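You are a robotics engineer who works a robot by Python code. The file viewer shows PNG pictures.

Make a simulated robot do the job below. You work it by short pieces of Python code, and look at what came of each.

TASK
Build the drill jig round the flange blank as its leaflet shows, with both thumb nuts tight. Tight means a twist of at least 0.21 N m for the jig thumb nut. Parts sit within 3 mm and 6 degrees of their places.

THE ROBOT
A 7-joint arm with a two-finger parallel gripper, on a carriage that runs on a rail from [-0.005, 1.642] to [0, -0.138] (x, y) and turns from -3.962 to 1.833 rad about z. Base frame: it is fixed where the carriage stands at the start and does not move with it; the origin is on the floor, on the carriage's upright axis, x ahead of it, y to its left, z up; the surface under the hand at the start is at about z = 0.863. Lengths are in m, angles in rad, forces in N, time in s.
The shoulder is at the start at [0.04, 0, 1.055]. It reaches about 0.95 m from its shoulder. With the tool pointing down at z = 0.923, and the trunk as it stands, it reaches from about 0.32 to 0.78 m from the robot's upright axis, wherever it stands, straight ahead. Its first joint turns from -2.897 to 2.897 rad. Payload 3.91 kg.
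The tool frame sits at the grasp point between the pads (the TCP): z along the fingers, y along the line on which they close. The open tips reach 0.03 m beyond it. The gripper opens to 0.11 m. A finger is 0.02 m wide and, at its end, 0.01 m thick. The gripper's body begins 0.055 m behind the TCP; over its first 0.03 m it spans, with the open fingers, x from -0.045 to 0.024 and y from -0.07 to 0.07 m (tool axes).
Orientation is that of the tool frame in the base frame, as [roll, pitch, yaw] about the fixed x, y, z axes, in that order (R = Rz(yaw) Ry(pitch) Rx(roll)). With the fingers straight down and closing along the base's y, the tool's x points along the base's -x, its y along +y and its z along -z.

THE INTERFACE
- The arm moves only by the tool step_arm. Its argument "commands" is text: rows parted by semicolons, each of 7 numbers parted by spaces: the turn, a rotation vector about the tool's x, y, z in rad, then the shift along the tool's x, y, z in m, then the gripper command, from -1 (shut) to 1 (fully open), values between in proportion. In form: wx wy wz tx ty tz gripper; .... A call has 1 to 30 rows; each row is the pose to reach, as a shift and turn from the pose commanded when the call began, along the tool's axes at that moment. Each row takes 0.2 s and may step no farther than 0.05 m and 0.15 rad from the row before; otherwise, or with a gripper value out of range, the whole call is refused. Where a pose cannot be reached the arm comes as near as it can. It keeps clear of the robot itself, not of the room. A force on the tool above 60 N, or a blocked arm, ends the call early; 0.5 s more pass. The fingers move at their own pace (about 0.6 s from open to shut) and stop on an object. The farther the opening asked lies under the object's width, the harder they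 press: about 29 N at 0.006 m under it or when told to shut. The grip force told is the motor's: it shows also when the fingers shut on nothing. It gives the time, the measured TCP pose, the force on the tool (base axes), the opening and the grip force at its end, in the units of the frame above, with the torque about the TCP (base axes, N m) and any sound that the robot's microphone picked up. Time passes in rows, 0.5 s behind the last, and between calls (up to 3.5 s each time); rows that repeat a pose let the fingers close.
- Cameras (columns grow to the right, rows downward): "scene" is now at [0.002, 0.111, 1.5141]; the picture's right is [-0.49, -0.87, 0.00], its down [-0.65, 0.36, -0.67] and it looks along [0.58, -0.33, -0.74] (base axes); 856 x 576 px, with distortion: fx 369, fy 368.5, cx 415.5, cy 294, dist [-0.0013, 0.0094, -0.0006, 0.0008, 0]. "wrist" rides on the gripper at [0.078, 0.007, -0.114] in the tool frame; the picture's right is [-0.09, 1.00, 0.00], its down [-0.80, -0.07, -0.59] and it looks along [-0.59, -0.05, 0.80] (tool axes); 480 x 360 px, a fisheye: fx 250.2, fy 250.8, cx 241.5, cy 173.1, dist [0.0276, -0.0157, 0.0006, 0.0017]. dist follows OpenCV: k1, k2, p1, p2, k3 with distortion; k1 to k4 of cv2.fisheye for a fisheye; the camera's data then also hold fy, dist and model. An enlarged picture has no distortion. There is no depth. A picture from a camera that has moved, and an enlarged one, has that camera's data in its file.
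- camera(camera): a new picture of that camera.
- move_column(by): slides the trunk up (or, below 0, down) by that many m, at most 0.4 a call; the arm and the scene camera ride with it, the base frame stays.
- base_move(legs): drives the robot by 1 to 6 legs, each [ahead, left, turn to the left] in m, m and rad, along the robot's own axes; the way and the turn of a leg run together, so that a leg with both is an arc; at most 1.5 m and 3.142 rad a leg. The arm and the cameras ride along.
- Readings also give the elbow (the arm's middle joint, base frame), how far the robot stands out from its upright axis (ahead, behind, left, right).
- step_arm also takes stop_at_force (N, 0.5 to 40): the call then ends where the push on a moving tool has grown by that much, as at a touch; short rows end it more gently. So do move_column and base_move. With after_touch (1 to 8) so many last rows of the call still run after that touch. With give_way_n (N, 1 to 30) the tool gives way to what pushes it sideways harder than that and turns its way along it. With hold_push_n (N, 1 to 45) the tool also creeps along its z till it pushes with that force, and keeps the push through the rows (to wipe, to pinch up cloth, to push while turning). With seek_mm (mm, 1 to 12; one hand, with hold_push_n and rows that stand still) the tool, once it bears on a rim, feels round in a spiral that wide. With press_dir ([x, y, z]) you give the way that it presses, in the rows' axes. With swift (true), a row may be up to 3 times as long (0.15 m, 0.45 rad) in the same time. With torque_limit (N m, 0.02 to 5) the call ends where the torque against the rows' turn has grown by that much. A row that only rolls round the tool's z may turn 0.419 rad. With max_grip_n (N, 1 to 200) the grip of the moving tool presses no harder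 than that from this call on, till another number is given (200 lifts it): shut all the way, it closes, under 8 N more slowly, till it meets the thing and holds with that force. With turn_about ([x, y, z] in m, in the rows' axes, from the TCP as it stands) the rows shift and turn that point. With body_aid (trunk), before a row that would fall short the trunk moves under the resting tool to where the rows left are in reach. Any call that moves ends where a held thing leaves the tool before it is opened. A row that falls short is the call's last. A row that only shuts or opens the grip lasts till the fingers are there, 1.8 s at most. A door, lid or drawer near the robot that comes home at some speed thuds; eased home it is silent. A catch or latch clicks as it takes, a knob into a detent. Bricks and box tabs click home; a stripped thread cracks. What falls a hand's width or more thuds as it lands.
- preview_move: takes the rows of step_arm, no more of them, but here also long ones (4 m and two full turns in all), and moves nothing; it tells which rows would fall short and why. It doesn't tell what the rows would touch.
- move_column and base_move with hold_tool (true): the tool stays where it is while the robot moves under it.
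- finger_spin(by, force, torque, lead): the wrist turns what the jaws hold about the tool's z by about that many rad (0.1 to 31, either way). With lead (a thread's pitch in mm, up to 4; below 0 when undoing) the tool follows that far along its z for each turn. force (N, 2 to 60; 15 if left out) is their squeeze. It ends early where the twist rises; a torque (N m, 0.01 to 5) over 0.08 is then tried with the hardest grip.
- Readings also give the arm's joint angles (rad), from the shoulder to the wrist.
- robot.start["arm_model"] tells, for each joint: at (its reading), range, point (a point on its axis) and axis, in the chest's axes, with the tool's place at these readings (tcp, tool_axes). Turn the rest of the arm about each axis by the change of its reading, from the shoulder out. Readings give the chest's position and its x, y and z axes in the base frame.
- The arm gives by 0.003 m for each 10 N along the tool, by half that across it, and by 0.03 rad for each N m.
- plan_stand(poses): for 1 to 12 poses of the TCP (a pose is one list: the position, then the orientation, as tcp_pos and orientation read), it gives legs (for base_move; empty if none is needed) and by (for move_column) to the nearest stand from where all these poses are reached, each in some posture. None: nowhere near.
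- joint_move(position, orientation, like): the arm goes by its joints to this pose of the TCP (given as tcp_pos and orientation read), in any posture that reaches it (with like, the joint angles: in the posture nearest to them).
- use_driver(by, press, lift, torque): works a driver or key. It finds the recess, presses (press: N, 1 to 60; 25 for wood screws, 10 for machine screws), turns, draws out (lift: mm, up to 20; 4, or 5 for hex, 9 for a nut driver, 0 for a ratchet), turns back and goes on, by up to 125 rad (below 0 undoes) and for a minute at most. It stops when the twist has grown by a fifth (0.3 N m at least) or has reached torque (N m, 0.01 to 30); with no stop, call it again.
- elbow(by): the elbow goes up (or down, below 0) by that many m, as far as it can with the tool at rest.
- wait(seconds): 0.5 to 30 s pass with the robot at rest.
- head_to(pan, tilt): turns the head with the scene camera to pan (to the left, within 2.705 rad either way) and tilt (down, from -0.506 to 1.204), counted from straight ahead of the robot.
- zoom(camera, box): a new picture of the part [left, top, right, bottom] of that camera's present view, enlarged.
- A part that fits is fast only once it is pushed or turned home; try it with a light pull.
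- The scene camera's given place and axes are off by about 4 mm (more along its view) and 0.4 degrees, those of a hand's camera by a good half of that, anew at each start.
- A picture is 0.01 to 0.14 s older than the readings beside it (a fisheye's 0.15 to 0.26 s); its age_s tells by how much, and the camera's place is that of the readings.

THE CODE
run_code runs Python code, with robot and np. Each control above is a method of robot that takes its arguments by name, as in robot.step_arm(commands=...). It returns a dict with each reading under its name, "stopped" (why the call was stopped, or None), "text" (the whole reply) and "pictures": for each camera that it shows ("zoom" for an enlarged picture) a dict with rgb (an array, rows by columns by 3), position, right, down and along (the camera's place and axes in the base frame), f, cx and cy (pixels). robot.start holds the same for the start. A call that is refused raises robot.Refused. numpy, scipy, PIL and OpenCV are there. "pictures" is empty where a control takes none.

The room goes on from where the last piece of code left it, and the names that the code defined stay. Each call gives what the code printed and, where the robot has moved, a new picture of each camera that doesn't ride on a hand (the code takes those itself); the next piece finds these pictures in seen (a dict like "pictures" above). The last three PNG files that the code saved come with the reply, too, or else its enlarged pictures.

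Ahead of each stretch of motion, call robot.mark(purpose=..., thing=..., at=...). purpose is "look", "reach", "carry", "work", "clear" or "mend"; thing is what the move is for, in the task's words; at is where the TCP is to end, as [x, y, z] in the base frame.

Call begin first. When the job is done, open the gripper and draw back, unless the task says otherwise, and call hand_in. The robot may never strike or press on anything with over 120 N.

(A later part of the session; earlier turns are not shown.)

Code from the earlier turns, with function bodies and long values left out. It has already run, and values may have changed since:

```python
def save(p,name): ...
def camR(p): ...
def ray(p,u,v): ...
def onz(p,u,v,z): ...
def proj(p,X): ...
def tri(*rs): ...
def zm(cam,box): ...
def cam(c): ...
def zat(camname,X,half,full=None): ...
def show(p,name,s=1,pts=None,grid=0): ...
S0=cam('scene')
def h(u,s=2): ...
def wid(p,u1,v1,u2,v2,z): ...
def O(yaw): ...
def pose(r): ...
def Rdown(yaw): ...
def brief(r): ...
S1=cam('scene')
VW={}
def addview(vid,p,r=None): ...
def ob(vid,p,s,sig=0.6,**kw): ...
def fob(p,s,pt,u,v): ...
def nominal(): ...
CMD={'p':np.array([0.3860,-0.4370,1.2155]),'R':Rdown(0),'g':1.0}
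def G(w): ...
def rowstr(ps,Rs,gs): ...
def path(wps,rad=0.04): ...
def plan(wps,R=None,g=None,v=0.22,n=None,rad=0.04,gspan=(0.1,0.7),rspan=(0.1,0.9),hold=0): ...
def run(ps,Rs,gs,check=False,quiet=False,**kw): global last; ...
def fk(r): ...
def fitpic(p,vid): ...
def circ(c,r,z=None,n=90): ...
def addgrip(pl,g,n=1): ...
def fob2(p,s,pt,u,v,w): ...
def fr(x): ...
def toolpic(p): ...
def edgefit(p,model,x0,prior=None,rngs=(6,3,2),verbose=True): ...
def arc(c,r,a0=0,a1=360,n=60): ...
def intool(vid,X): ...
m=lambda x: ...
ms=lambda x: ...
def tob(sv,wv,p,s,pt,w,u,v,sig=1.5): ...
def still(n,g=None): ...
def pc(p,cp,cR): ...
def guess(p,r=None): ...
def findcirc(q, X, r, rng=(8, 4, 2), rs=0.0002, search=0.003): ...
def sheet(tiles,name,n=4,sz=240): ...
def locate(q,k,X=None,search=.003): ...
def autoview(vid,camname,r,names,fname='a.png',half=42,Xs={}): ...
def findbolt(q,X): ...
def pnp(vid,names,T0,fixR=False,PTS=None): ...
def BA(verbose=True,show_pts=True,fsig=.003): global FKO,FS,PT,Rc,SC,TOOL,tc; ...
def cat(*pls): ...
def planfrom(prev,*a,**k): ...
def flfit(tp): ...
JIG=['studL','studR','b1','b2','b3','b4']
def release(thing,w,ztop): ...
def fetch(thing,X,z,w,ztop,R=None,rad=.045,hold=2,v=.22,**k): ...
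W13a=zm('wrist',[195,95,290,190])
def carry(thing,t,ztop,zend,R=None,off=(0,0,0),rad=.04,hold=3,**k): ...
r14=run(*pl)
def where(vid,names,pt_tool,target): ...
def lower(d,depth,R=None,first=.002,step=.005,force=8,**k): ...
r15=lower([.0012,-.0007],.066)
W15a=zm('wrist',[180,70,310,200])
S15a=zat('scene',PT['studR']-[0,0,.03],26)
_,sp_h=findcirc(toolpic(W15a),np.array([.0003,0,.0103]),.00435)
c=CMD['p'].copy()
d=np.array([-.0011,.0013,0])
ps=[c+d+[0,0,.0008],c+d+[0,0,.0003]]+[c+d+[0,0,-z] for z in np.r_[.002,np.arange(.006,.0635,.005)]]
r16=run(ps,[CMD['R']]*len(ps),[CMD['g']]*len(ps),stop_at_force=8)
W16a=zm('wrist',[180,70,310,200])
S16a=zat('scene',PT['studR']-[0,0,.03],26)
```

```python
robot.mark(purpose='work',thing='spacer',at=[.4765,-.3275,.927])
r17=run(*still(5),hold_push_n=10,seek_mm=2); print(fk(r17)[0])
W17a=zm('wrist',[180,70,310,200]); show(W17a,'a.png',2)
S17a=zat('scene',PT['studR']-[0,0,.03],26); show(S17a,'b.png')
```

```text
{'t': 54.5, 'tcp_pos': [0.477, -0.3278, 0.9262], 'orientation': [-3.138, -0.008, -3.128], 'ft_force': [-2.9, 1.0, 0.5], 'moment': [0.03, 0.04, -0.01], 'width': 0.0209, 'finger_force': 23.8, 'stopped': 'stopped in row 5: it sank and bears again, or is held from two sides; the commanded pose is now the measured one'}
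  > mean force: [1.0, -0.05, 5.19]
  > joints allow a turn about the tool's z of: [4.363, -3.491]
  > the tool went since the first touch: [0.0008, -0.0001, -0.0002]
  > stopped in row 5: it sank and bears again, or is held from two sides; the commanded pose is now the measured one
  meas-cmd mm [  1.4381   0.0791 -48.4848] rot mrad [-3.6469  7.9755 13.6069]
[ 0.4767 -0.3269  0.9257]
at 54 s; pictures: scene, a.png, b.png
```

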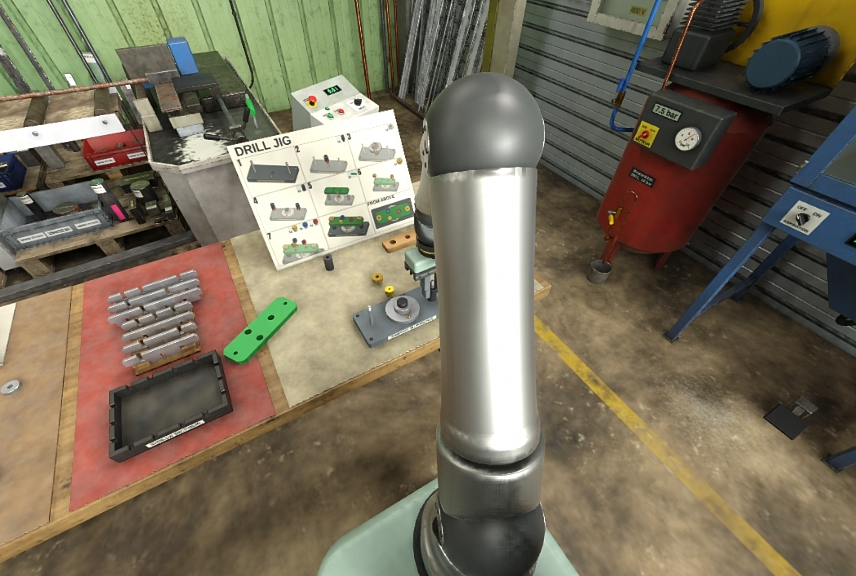

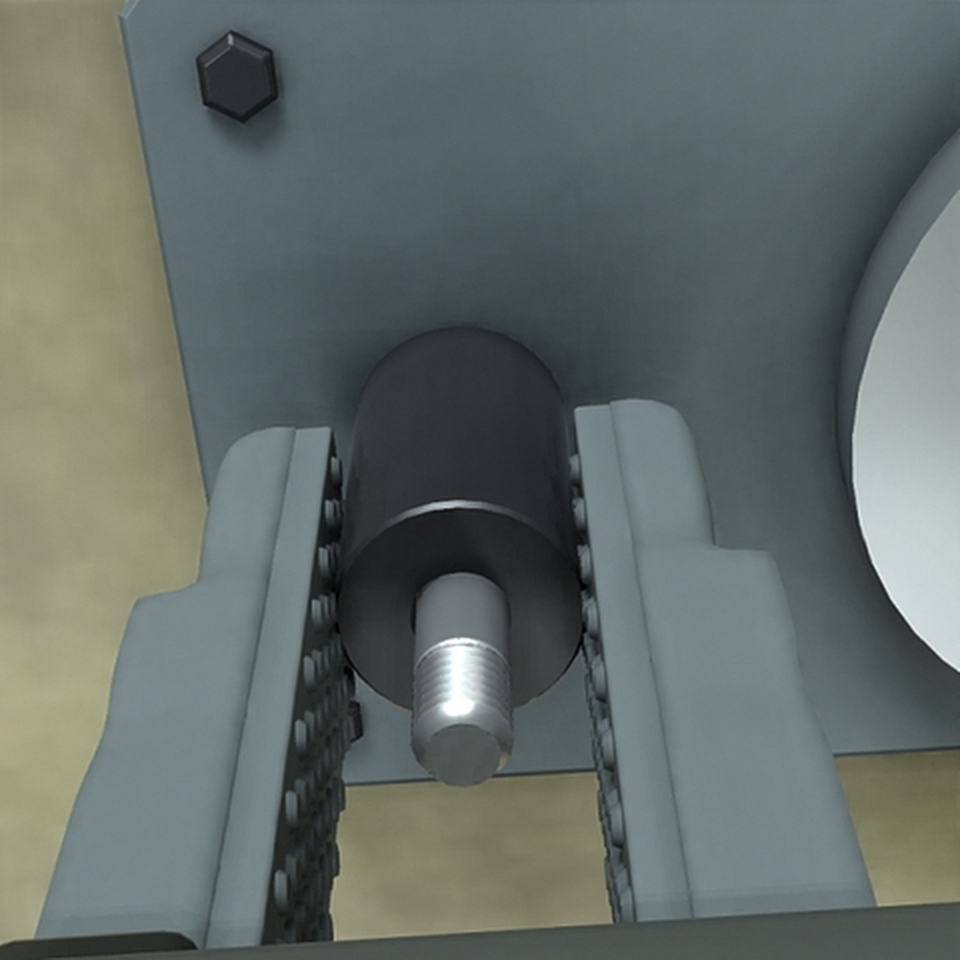

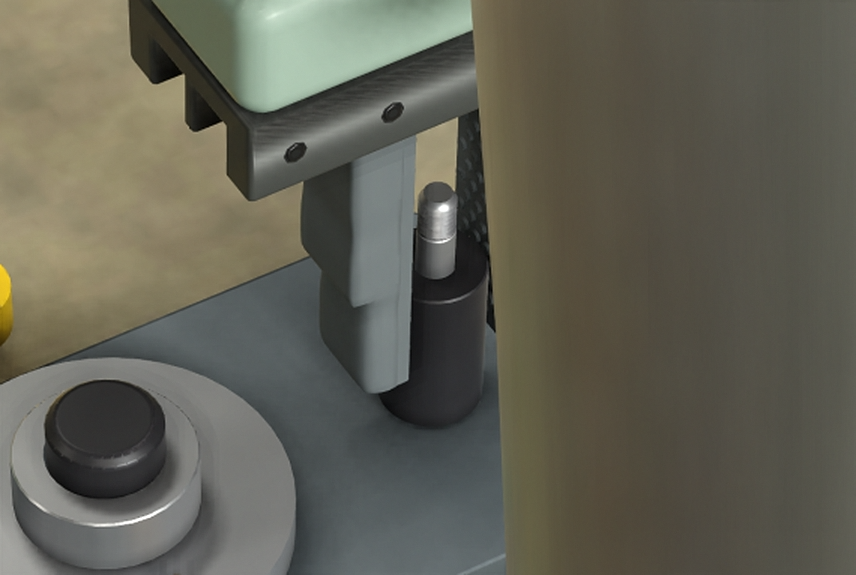

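```python
for a,b in(((285,133),(227,146)),((437,100),(393,110)),((326,252),(279,270))):
    print(tri(ray(fitpic(S0,'S0'),*a),ray(fitpic(S1,'S1'),*b)))
p_,R_=fk(r17); CMD.update(p=p_+FKO,R=R_); print(R_.as_euler('xyz'))
keepg=CMD['g']; CMD['g']=G(.04)
c=CMD['p']; X=PT['sp1']
pl=plan([[c[0],c[1],.99],[X[0]-.001,X[1],.99],[X[0]-.001,X[1],.911]],R=Rdown(0),g=G(.046),rad=.045,gspan=(.3,.6),rspan=(.2,.8),hold=2)
print(np.round(np.array(pl[0]),3)); run(*pl,check=True); CMD['g']=keepg
```

```text
(array([ 0.9007, -0.0416,  1.1304]), [0.00013528593679218827, 0.0001352859367918623])
(array([ 0.8755, -0.4433,  1.1389]), [0.00013071974079358355, 0.00013071974079402856])
(array([ 0.7802, -0.046 ,  0.8494]), [0.0021141691344428466, 0.0021141691344428886])
[-3.1404 -0.0093 -3.1272]
[[ 0.477 -0.327  0.931]
 [ 0.477 -0.327  0.947]
 [ 0.482 -0.324  0.971]
 [ 0.502 -0.31   0.988]
 [ 0.531 -0.288  0.99 ]
 [ 0.563 -0.265  0.99 ]
 [ 0.596 -0.24   0.99 ]
 [ 0.63  -0.216  0.99 ]
 [ 0.662 -0.192  0.99 ]
 [ 0.69  -0.171  0.983]
 [ 0.703 -0.162  0.957]
 [ 0.704 -0.162  0.933]
 [ 0.704 -0.162  0.917]
 [ 0.704 -0.162  0.911]
 [ 0.704 -0.162  0.911]
 [ 0.704 -0.162  0.911]]
every row is in reach
at 54 s; pictures: scene
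```

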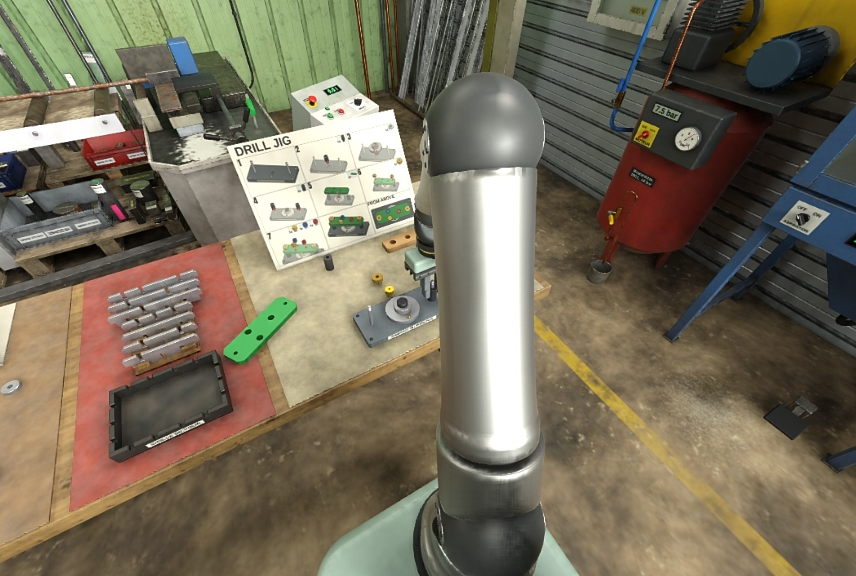

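```python
release('spacer',.04,.995)
pl=fetch('spacer',PT['sp1']-[.0005,0,0],.911,.046,.995,hold=3)
r18=run(*pl)
W18=cam('wrist'); show(W18,'b.png',2)
autoview('W18','wrist',r18,['sp1'],half=45); print(fk(r18)[0])
tp=toolpic(VW['W18']['z']['sp1']); zt=fk(r18)[0][2]+FKO[2]-PT['sp1'][2]; sp=findcirc(tp,np.array([0,0,zt]),.00435)[1]; print(zt,sp)
```

```text
{'t': 58.5, 'tcp_pos': [0.7028, -0.1594, 0.9083], 'orientation': [-3.141, 0.0, -3.141], 'ft_force': [-0.3, 0.5, -0.6], 'moment': [0.0, 0.02, -0.05], 'width': 0.0459, 'finger_force': 0.0, 'stopped': None}
  > mean force: [0.03, -0.3, 0.01]
  > joints allow a turn about the tool's z of: [3.491, -3.316]
  meas-cmd mm [-0.748   2.1317 -2.7   ] rot mrad [-0.5927 -0.0002  0.5927]
[ 0.7036 -0.1614  0.9098]
0.009500742104734838 [-0.0014 -0.0004  0.0044]
at 59 s; pictures: scene, b.png, a.png
```

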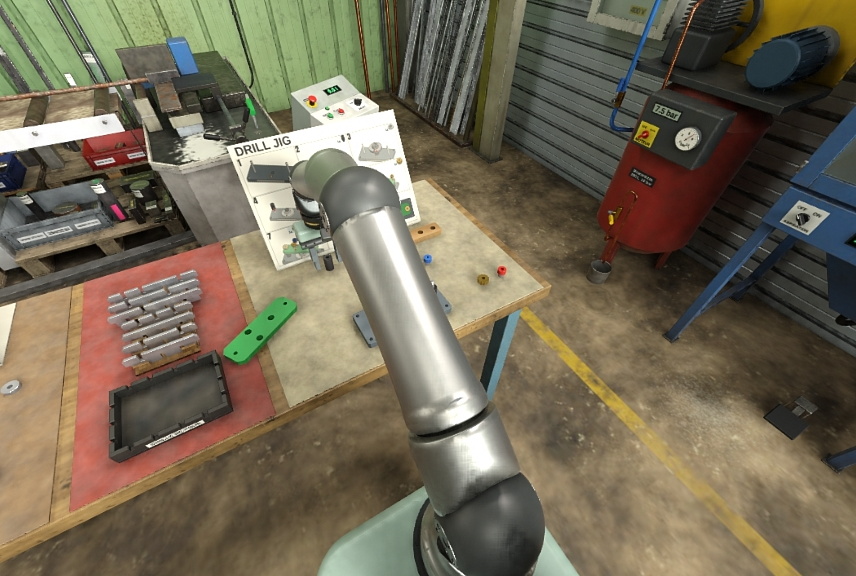

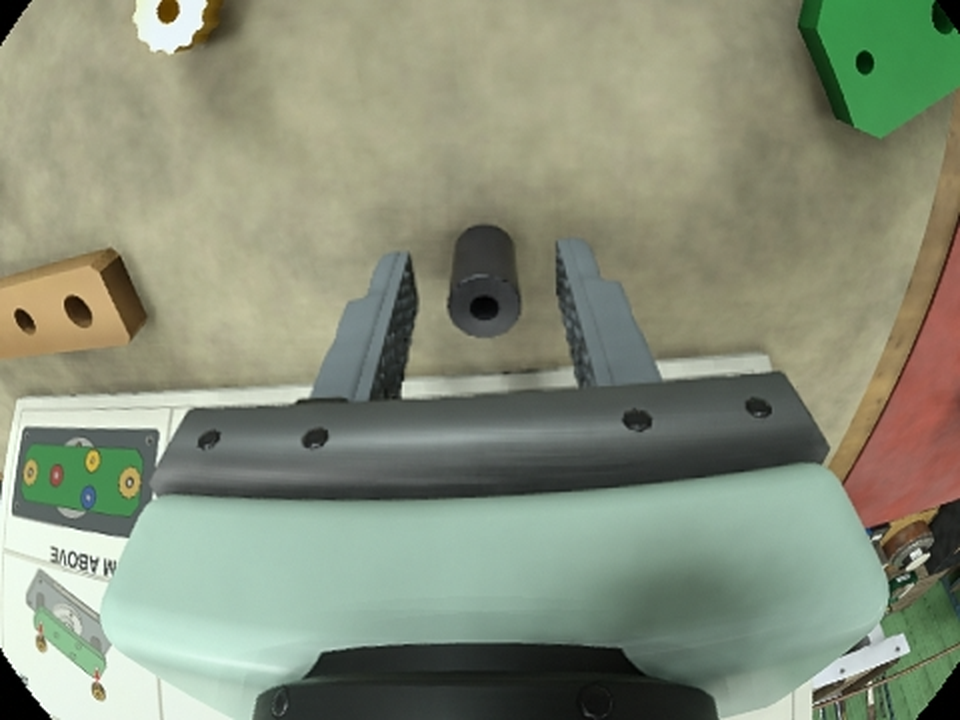

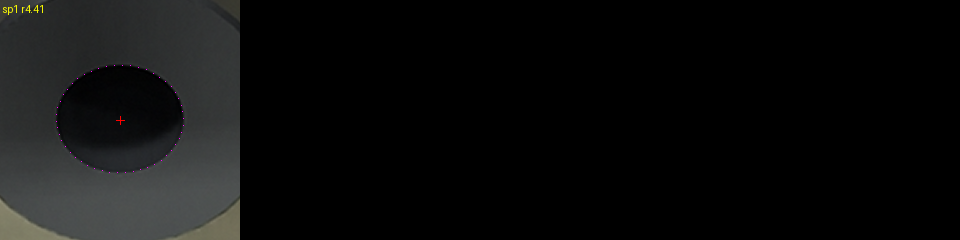

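```python
r19=run(*still(2,G(.013)))
W19a=zm('wrist',[195,95,290,190])
def spfit(p,x0,rb=None):
    tp=toolpic(p)
    m=lambda x:[arc([x[0],x[1],x[2]],x[3],n=80),arc([x[0],x[1],x[2]],x[4],125,235),arc([x[0]+x[5],x[1],x[2]+.0375],x[4]+.0002,-50,50)]
    pr=(lambda x:[(x[2]-x0[2])/1e-6,x[5]/.001]) if rb is None else (lambda x:[(x[3]-rb[0])/1e-6,(x[4]-rb[1])/1e-6,x[5]/.001])
    x=edgefit(tp,m,list(x0)+[.00435,.0108,0],prior=pr,rngs=(5,3,2)); show(tp,'a.png',2,np.vstack(m(x))); return x
xa=spfit(W13a,[.0003,-.0001,.0103]); xb=spfit(W19a,[-.001,0,.0088],rb=xa[3:5]); print(xa*1e3,xb*1e3,fk(r19)[0],W18['position'])
```

```text
{'t': 59.8, 'tcp_pos': [0.7029, -0.1593, 0.9083], 'orientation': [-3.141, 0.0, -3.141], 'ft_force': [0.1, -0.5, 0.2], 'moment': [-0.02, 0.01, 0.0], 'width': 0.0208, 'finger_force': 28.7, 'stopped': None}
  > mean force: [0.07, -0.12, 0.14]
  > joints allow a turn about the tool's z of: [3.491, -3.316]
  meas-cmd mm [-0.648   2.2317 -2.7   ] rot mrad [-0.5927 -0.0002  0.5927]
edgefit [ 0.0003 -0.0001  0.0103  0.0044  0.0107  0.0002] n 200 / 200 med 0.24
edgefit [-0.0012 -0.0001  0.0095  0.0044  0.0107  0.0003] n 200 / 200 med 0.24
[ 0.3106 -0.0681 10.3     4.3932 10.7477  0.1799] [-1.1823 -0.0655  9.4988  4.3932 10.7476  0.2808] [ 0.7036 -0.1614  0.9098] [ 0.6278 -0.1536  1.0227]
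at 60 s; pictures: scene, a.png
```

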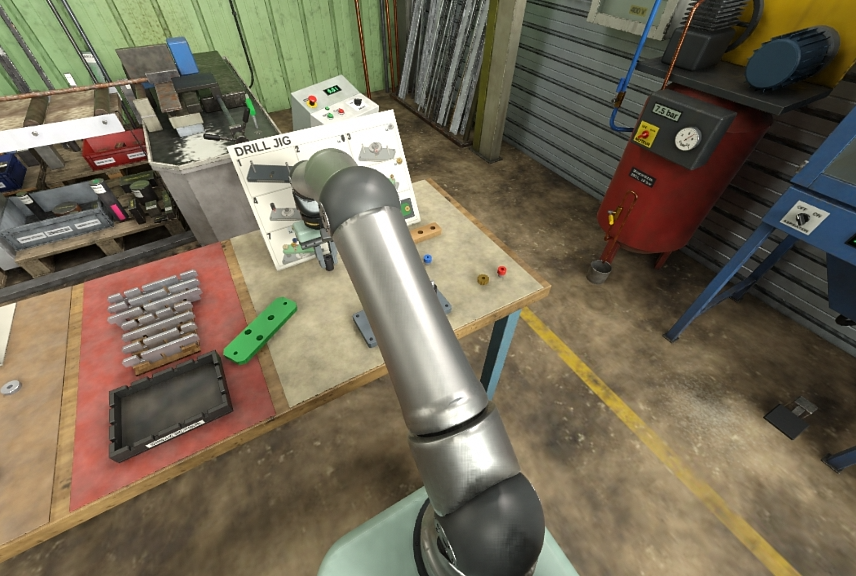

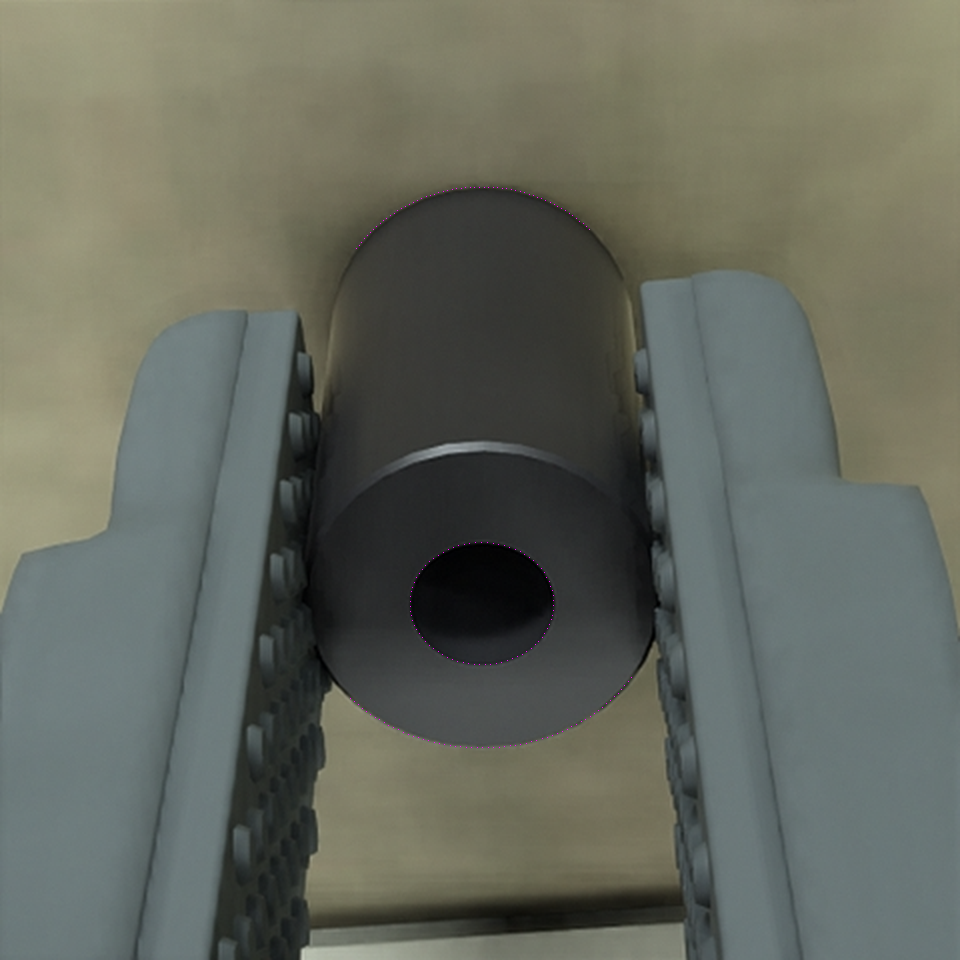

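```python
def ease(pl,dz=(.003,.0055,.007,.0075),hold=2):
    p=pl[0][-1]; ps=[p-[0,0,z] for z in dz]; ps+=ps[-1:]*hold
    return pl[0]+ps,pl[1]+pl[1][-1:]*len(ps),pl[2]+pl[2][-1:]*len(ps)
st=PT['studL']
pl=ease(carry('spacer',[st[0]-.0012,st[1],.9372+.0475+.0035+.0075],1.008,.926,off=(.0004,0,-.0008),hold=0)); print(np.round(np.array(pl[0]),4))
r20=run(*pl)
W20=cam('wrist'); show(W20,'b.png',2)
autoview('W20','wrist',r20,['studR','b2','b4','nut2','yel'])
T,d=where('W20',JIG+['nut2','yel'],[-.001,-.0001,.0475],PT['studL'])
```

```text
[[ 0.7035 -0.1615  0.9172]
 [ 0.7035 -0.1615  0.9345]
 [ 0.7035 -0.1615  0.9606]
 [ 0.6979 -0.1619  0.9924]
 [ 0.6661 -0.1638  1.0079]
 [ 0.6268 -0.1662  1.008 ]
 [ 0.5875 -0.1686  1.008 ]
 [ 0.5505 -0.1708  1.008 ]
 [ 0.5178 -0.1728  1.008 ]
 [ 0.4918 -0.1744  1.0071]
 [ 0.4755 -0.1754  1.0024]
 [ 0.4743 -0.1755  0.9965]
 [ 0.4743 -0.1755  0.9935]
 [ 0.4743 -0.1755  0.991 ]
 [ 0.4743 -0.1755  0.9895]
 [ 0.4743 -0.1755  0.989 ]
 [ 0.4743 -0.1755  0.989 ]
 [ 0.4743 -0.1755  0.989 ]]
{'t': 63.5, 'tcp_pos': [0.4756, -0.1762, 0.9886], 'orientation': [-3.141, 0.0, -3.141], 'ft_force': [0.5, 0.7, -1.5], 'moment': [0.0, -0.02, 0.01], 'width': 0.0208, 'finger_force': 28.7, 'stopped': None}
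  > mean force: [0.32, 0.12, -0.89]
  > joints allow a turn about the tool's z of: [4.014, -3.84]
  meas-cmd mm [ 1.2871 -0.7224 -0.4   ] rot mrad [-0.5927 -0.0002  0.5927]
pnp-fk [ 0.4497 -0.6766 -0.2278  0.356   0.035   1.2681] res 0.42 tool [ 0.4753 -0.1768  0.9884] act-cmd [ 1.035  -1.3521 -0.5793] rot err [-0.3497 -0.6869  1.3057]
to go mm [-0.4678  1.4674 -3.7028]
at 64 s; pictures: scene, b.png, a.png
```

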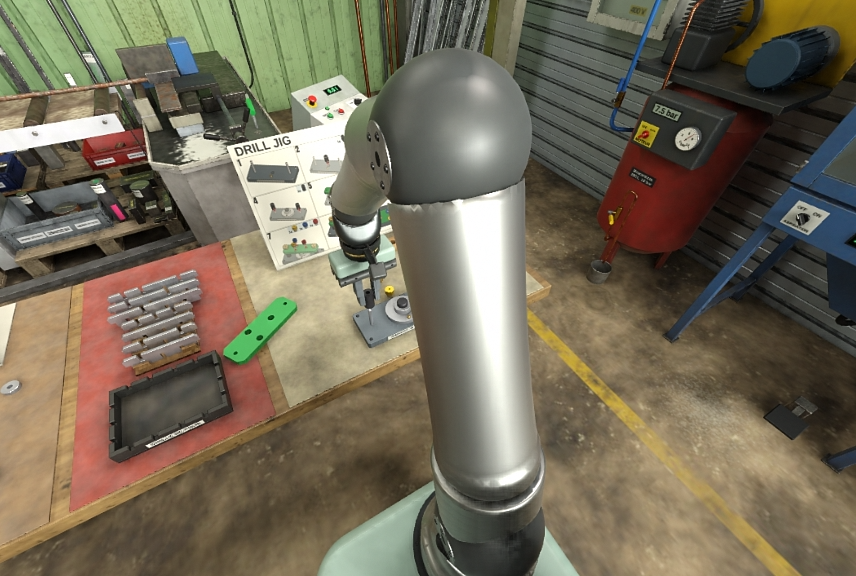

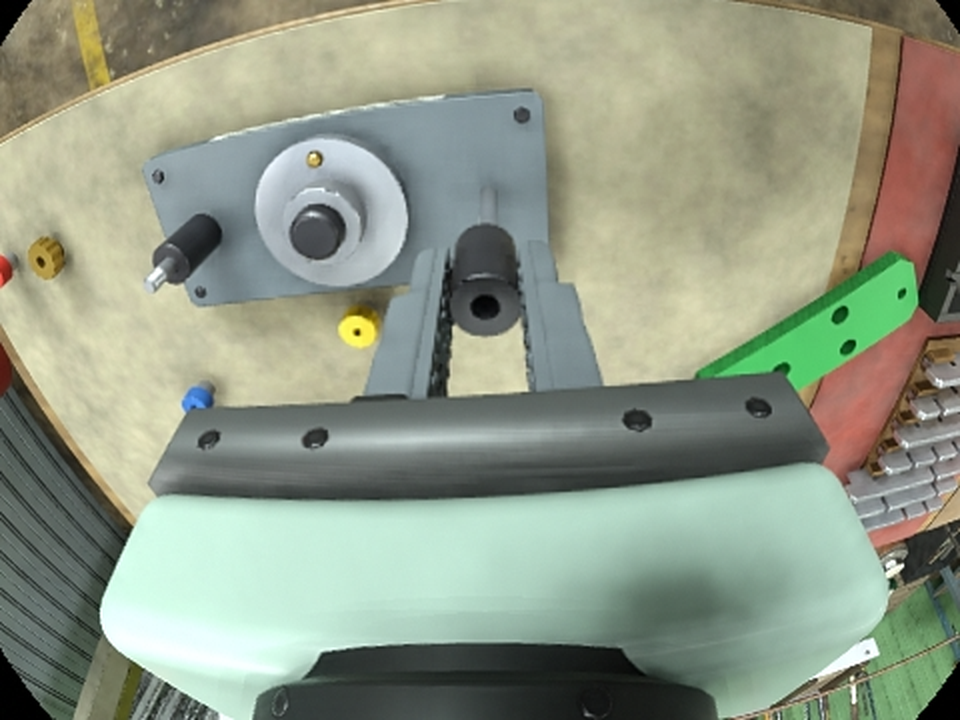

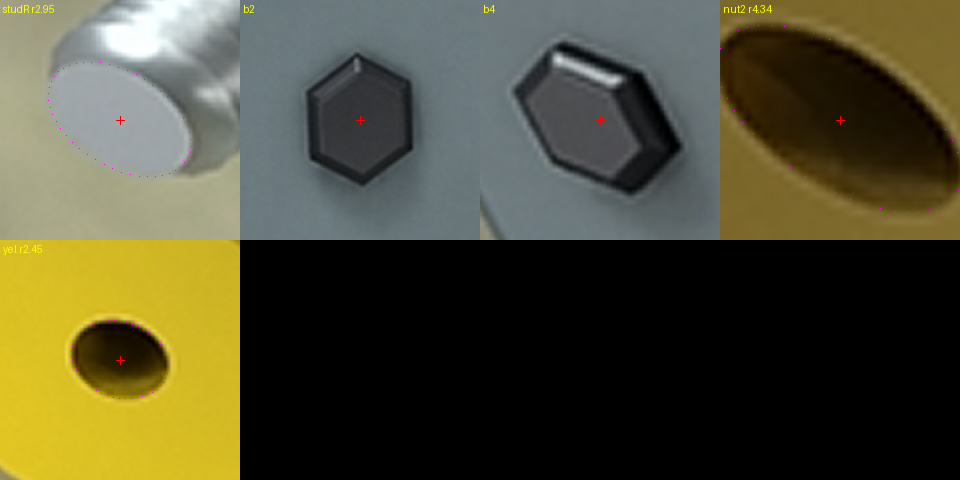

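```python
r21=lower([-.0004,.0010],.067,first=.0025,force=12)
W21a=zm('wrist',[180,70,310,200]); show(W21a,'a.png',2)
S21a=zat('scene',PT['studL']-[0,0,.03],26); show(S21a,'b.png')
```

```text
{'t': 65.5, 'tcp_pos': [0.4749, -0.1753, 0.9745], 'orientation': [-3.141, 0.0, -3.141], 'ft_force': [0.2, -0.1, -0.5], 'moment': [0.01, -0.02, 0.02], 'width': 0.0208, 'finger_force': 28.9, 'stopped': "stopped in row 7: the force on the tool changed by as much as was asked; the commanded pose now lies on the row's line, as far along as the tool got"}
  > joints allow a turn about the tool's z of: [4.014, -3.84]
  > stopped in row 7: the force on the tool changed by as much as was asked; the commanded pose now lies on the row's line, as far along as the tool got
  meas-cmd mm [ 0.9871 -0.8224 52.5   ] rot mrad [-0.5927 -0.0002  0.5927]
fk [ 0.475  -0.1744  0.9746]
at 65 s; pictures: scene, a.png, b.png
```

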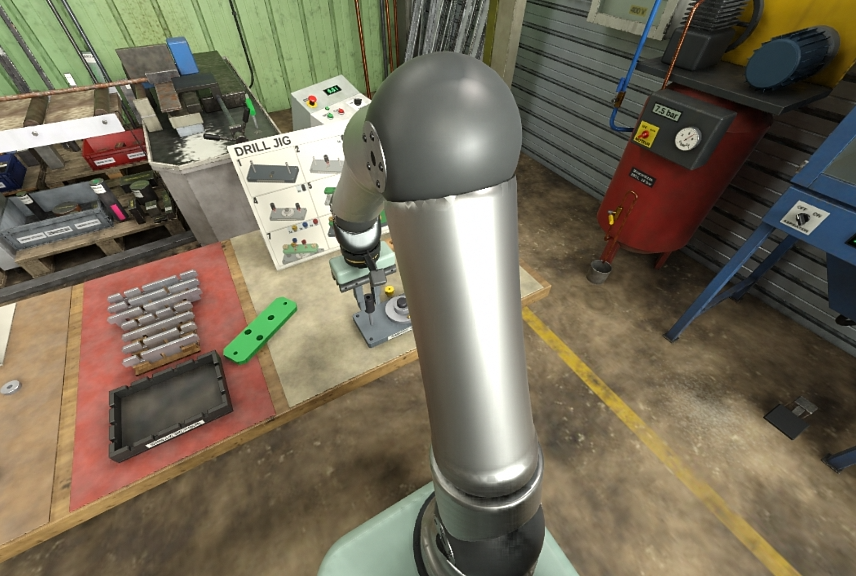

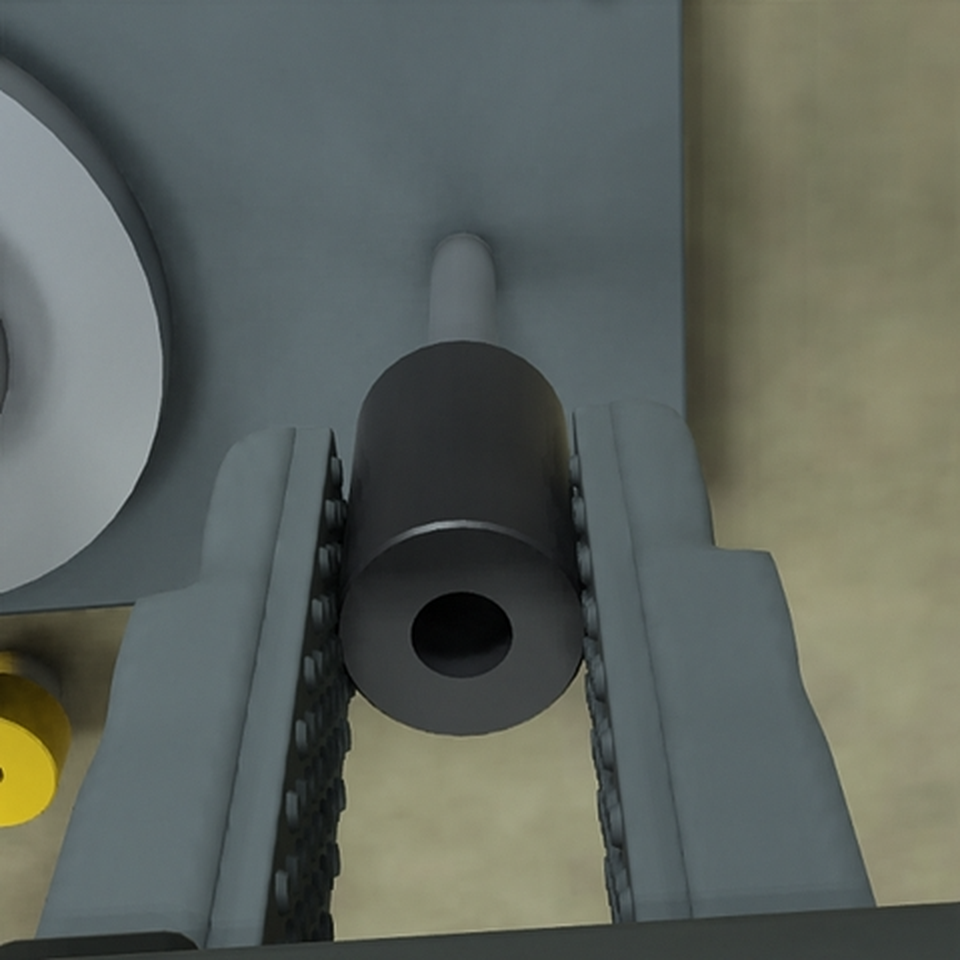

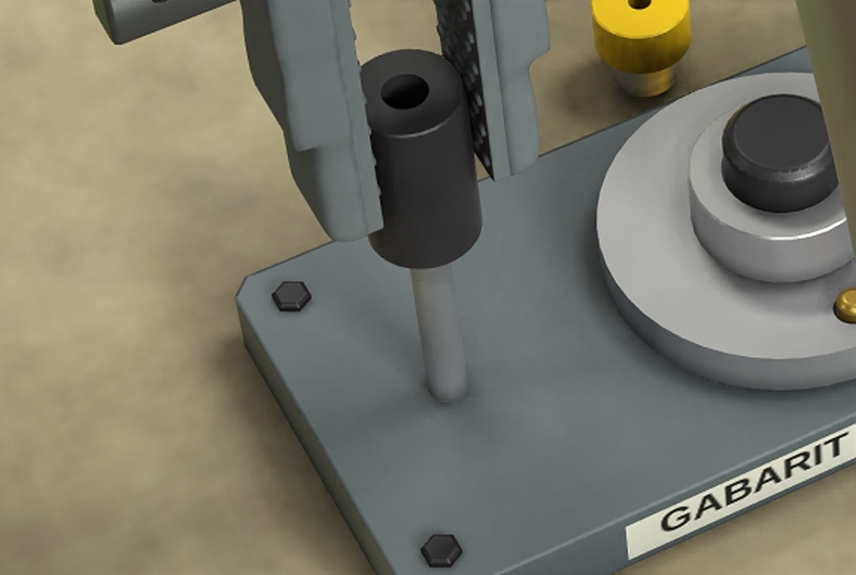

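```python
autoview('W21','wrist',r21,['studR','b2','b4','nut2','yel'])
xb2=spfit(W21a,[-.0012,0,.0095],rb=xa[3:5])
T,d=where('W21',JIG+['nut2','yel'],[xb2[0]+.0002,xb2[1],.0475],PT['studL'])
print(r20['joint angles'],r21['joint angles'],fk(r20)[0],fk(r21)[0])
```

```text
edgefit [-0.0012 -0.0001  0.0095  0.0044  0.0107  0.0003] n 200 / 200 med 0.01
pnp-fk [ 0.8129 -1.2791 -0.7235 -0.1481  0.1526 -0.2432] res 0.32 tool [ 0.4758 -0.1757  0.9739] act-cmd [ 1.9234 -1.2102 -0.7235] rot err [-0.2855 -0.6271  1.7104]
to go mm [-0.9526  0.3158 10.8632]
[0.101, 0.291, -0.002, 2.019, 0.0, 0.831, -0.103] [0.099, 0.314, 0.0, 2.033, 0.0, 0.794, -0.101] [ 0.4749 -0.1762  0.9886] [ 0.475  -0.1744  0.9746]
at 65 s; pictures: a.png
```

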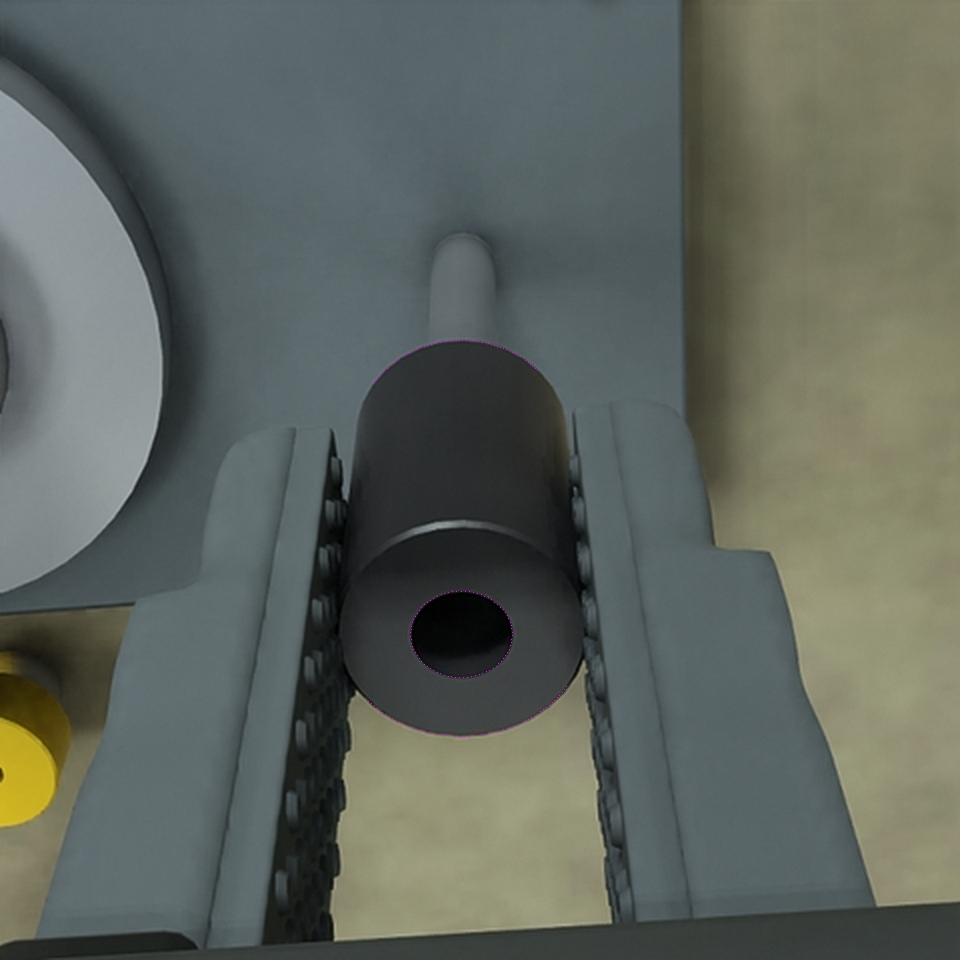

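```python
c=CMD['p'].copy(); d=np.array([-.0008,.0001,0])
ps=[c+d+[0,0,.0005],c+d]+[c+d+[0,0,-z] for z in np.r_[.002,np.arange(.006,.054,.005)]]
r22=run(ps,[CMD['R']]*len(ps),[CMD['g']]*len(ps),stop_at_force=12); CMD['p']=np.r_[(c+d)[:2],fk(r22)[0][2]]; print(fk(r22)[0])
W22a=zm('wrist',[180,70,310,200]); show(W22a,'a.png',2)
S22a=zat('scene',PT['studL']-[0,0,.03],26); show(S22a,'b.png')
```

```text
{'t': 67.1, 'tcp_pos': [0.4762, -0.1754, 0.9754], 'orientation': [-3.14, 0.004, -3.139], 'ft_force': [-1.1, -0.6, 0.2], 'moment': [0.01, -0.03, 0.03], 'width': 0.0208, 'finger_force': 28.6, 'stopped': "stopped in row 5: the force on the tool changed by as much as was asked; the commanded pose now lies on the row's line, as far along as the tool got"}
  > joints allow a turn about the tool's z of: [4.014, -3.84]
  > stopped in row 5: the force on the tool changed by as much as was asked; the commanded pose now lies on the row's line, as far along as the tool got
  meas-cmd mm [ 3.0871 -1.0224 51.8218] rot mrad [-1.5875 -4.0021  2.5895]
[ 0.4748 -0.1756  0.9743]
at 67 s; pictures: scene, a.png, b.png
```

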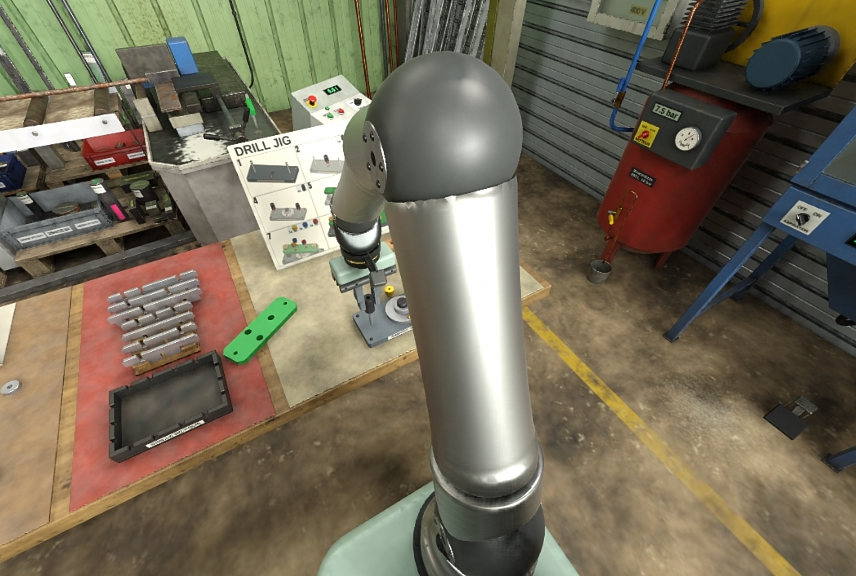

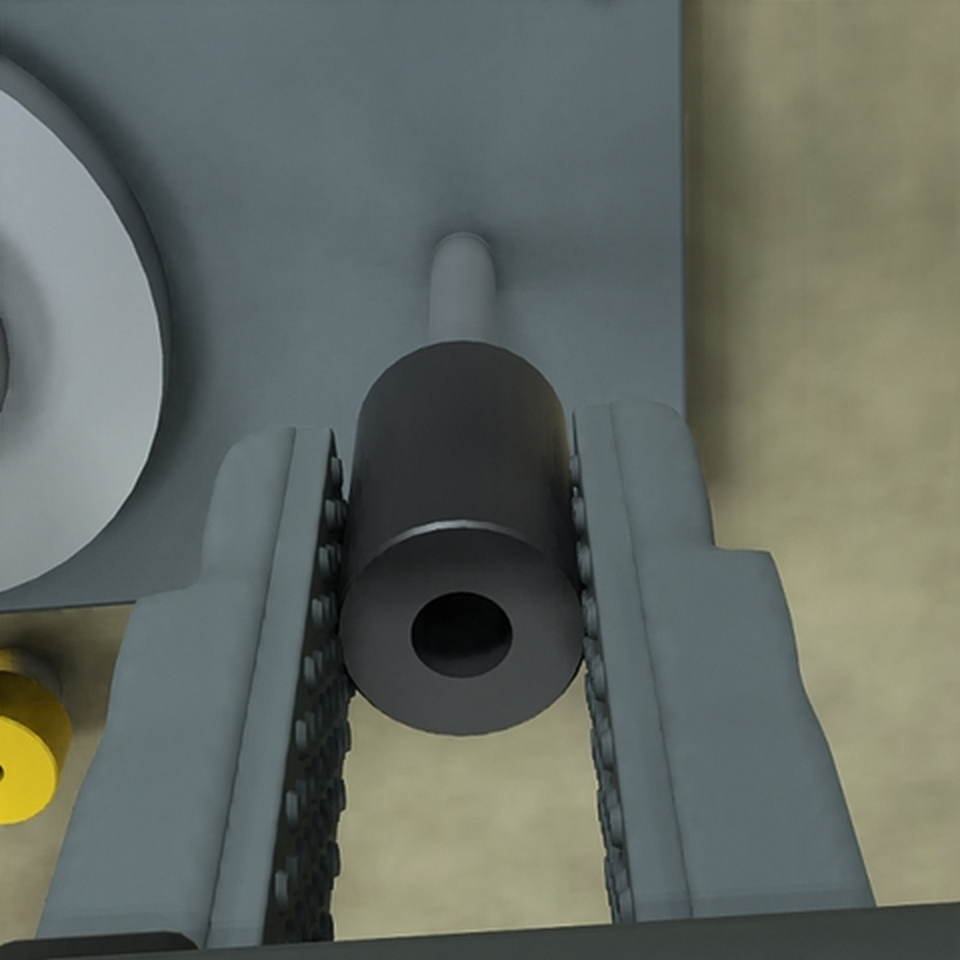

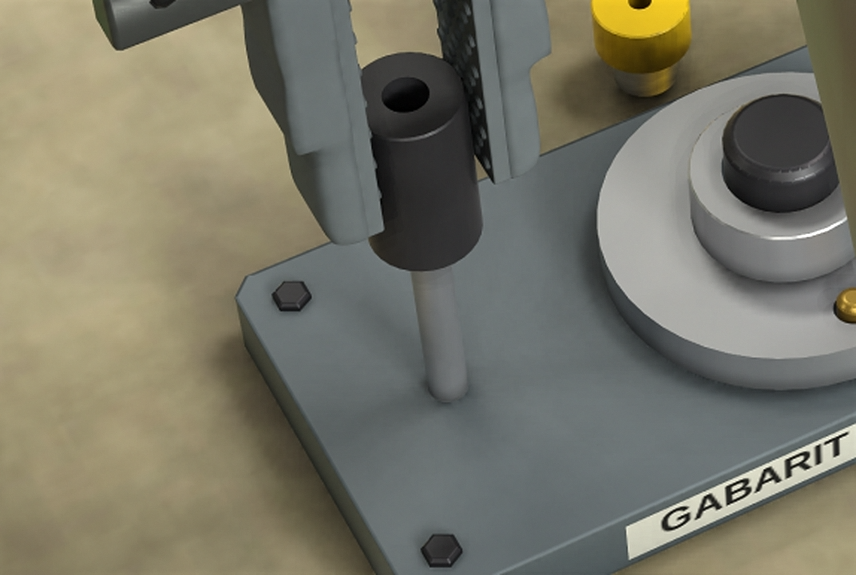

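```python
robot.mark(purpose='work',thing='spacer',at=[.4747,-.1755,.926])
r23=run(*still(5),hold_push_n=10,seek_mm=2); print(fk(r23)[0])
W23a=zm('wrist',[180,70,310,200]); show(W23a,'a.png',2)
S23a=zat('scene',PT['studL']-[0,0,.03],26); show(S23a,'b.png')
```

```text
{'t': 77.7, 'tcp_pos': [0.474, -0.1743, 0.926], 'orientation': [-3.137, 0.012, -3.14], 'ft_force': [0.7, -0.1, -0.4], 'moment': [0.0, -0.02, 0.02], 'width': 0.0208, 'finger_force': 29.4, 'stopped': 'stopped in row 5: it sank and bears again, or is held from two sides; the commanded pose is now the measured one'}
  > mean force: [-0.89, 0.32, 4.15]
  > joints allow a turn about the tool's z of: [4.014, -3.84]
  > the tool went since the first touch: [-0.0006, 0.0006, 0.0001]
  > stopped in row 5: it sank and bears again, or is held from two sides; the commanded pose is now the measured one
  meas-cmd mm [  0.8871   0.0776 -48.322 ] rot mrad [ -4.583  -12.0036   1.5651]
[ 0.4745 -0.1742  0.9254]
at 78 s; pictures: scene, a.png, b.png
```

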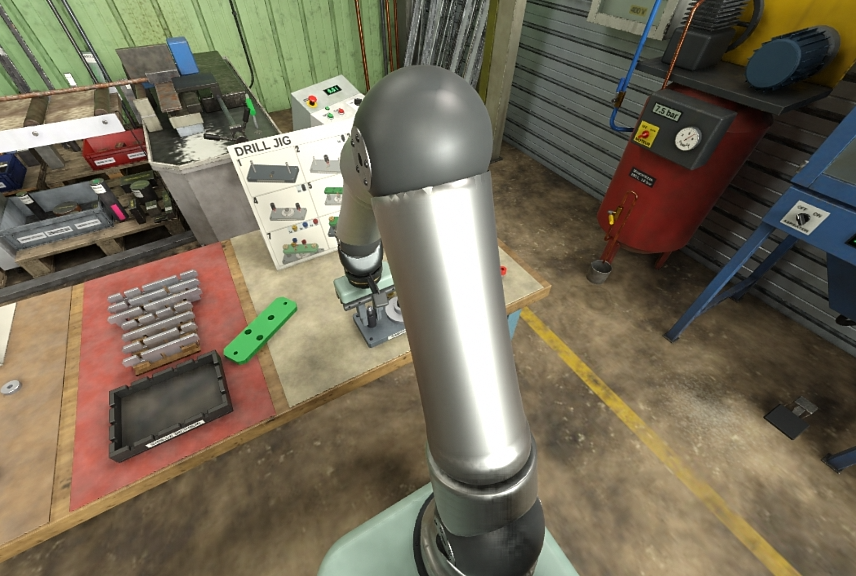

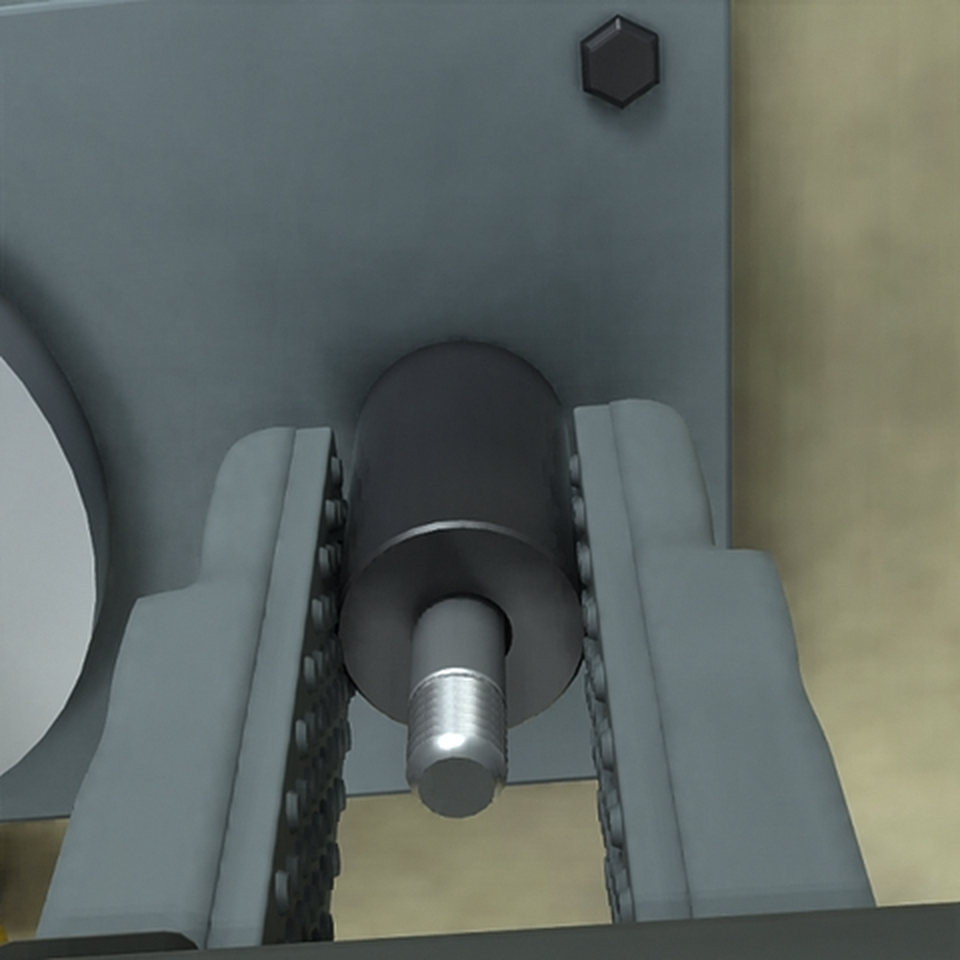

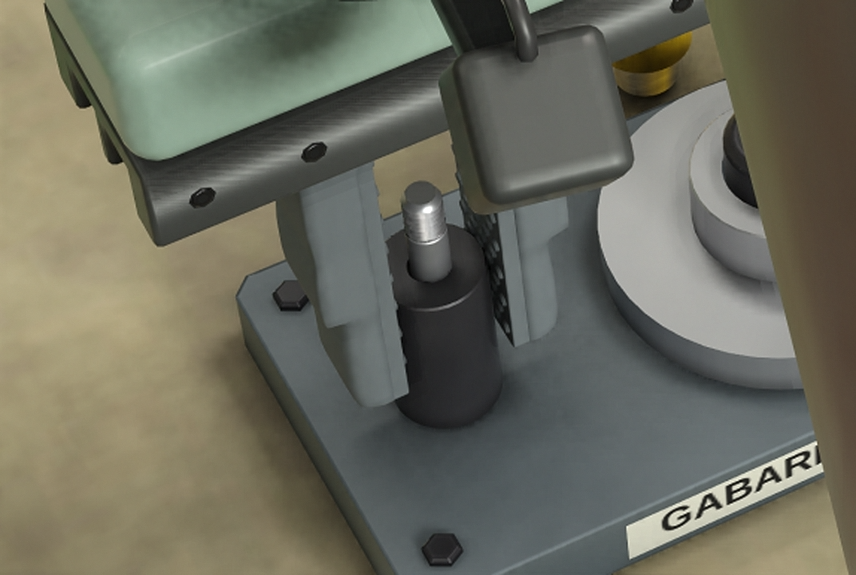

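```python
p_,R_=fk(r23); CMD.update(p=p_+FKO,R=R_)
pc_=(PT['pl1']+PT['pl2'])/2; u=PT['pl2']-PT['pl1']; yaw_p=np.arctan2(u[1],u[0]); print(pc_,np.degrees(yaw_p),np.linalg.norm(u))
S23=cam('scene'); z=zat('scene',pc_,60,S23); q=fitpic(z,'S7'); Rp=Rdown(yaw_p)
pts=[pc_+Rp.apply([x,s*y,0])+[0,0,-.009] for s in(1,-1) for x in np.linspace(-.01,.01,12) for y in np.linspace(.04,.052,8)]
edge=[pc_+Rp.apply([x,s*.028,0]) for s in(1,-1) for x in np.linspace(-.08,.08,120)]
show(q,'a.png',1.5,np.array(pts+edge))
for k in('pla','plb','plc'): print(k,Rp.inv().apply(PT[k]-pc_))
keepg=CMD['g']; CMD['g']=G(.04); c=CMD['p']
pl=plan([[c[0],c[1],.995],[pc_[0],pc_[1],.995],[pc_[0],pc_[1],.8955]],R=Rp,g=G(.08),rad=.045,gspan=(.3,.6),rspan=(.15,.8),hold=3); print(len(pl[0])); run(*pl,check=True); CMD['g']=keepg
```

```text
[0.5895 0.036  0.8743] -56.72851097590255 0.15184117769147537
pla [ 0.024  -0.0167 -0.    ]
plb [ 0.0239  0.0165 -0.    ]
plc [-0.0289  0.     -0.    ]
20
every row is in reach
at 78 s; pictures: scene, a.png
```

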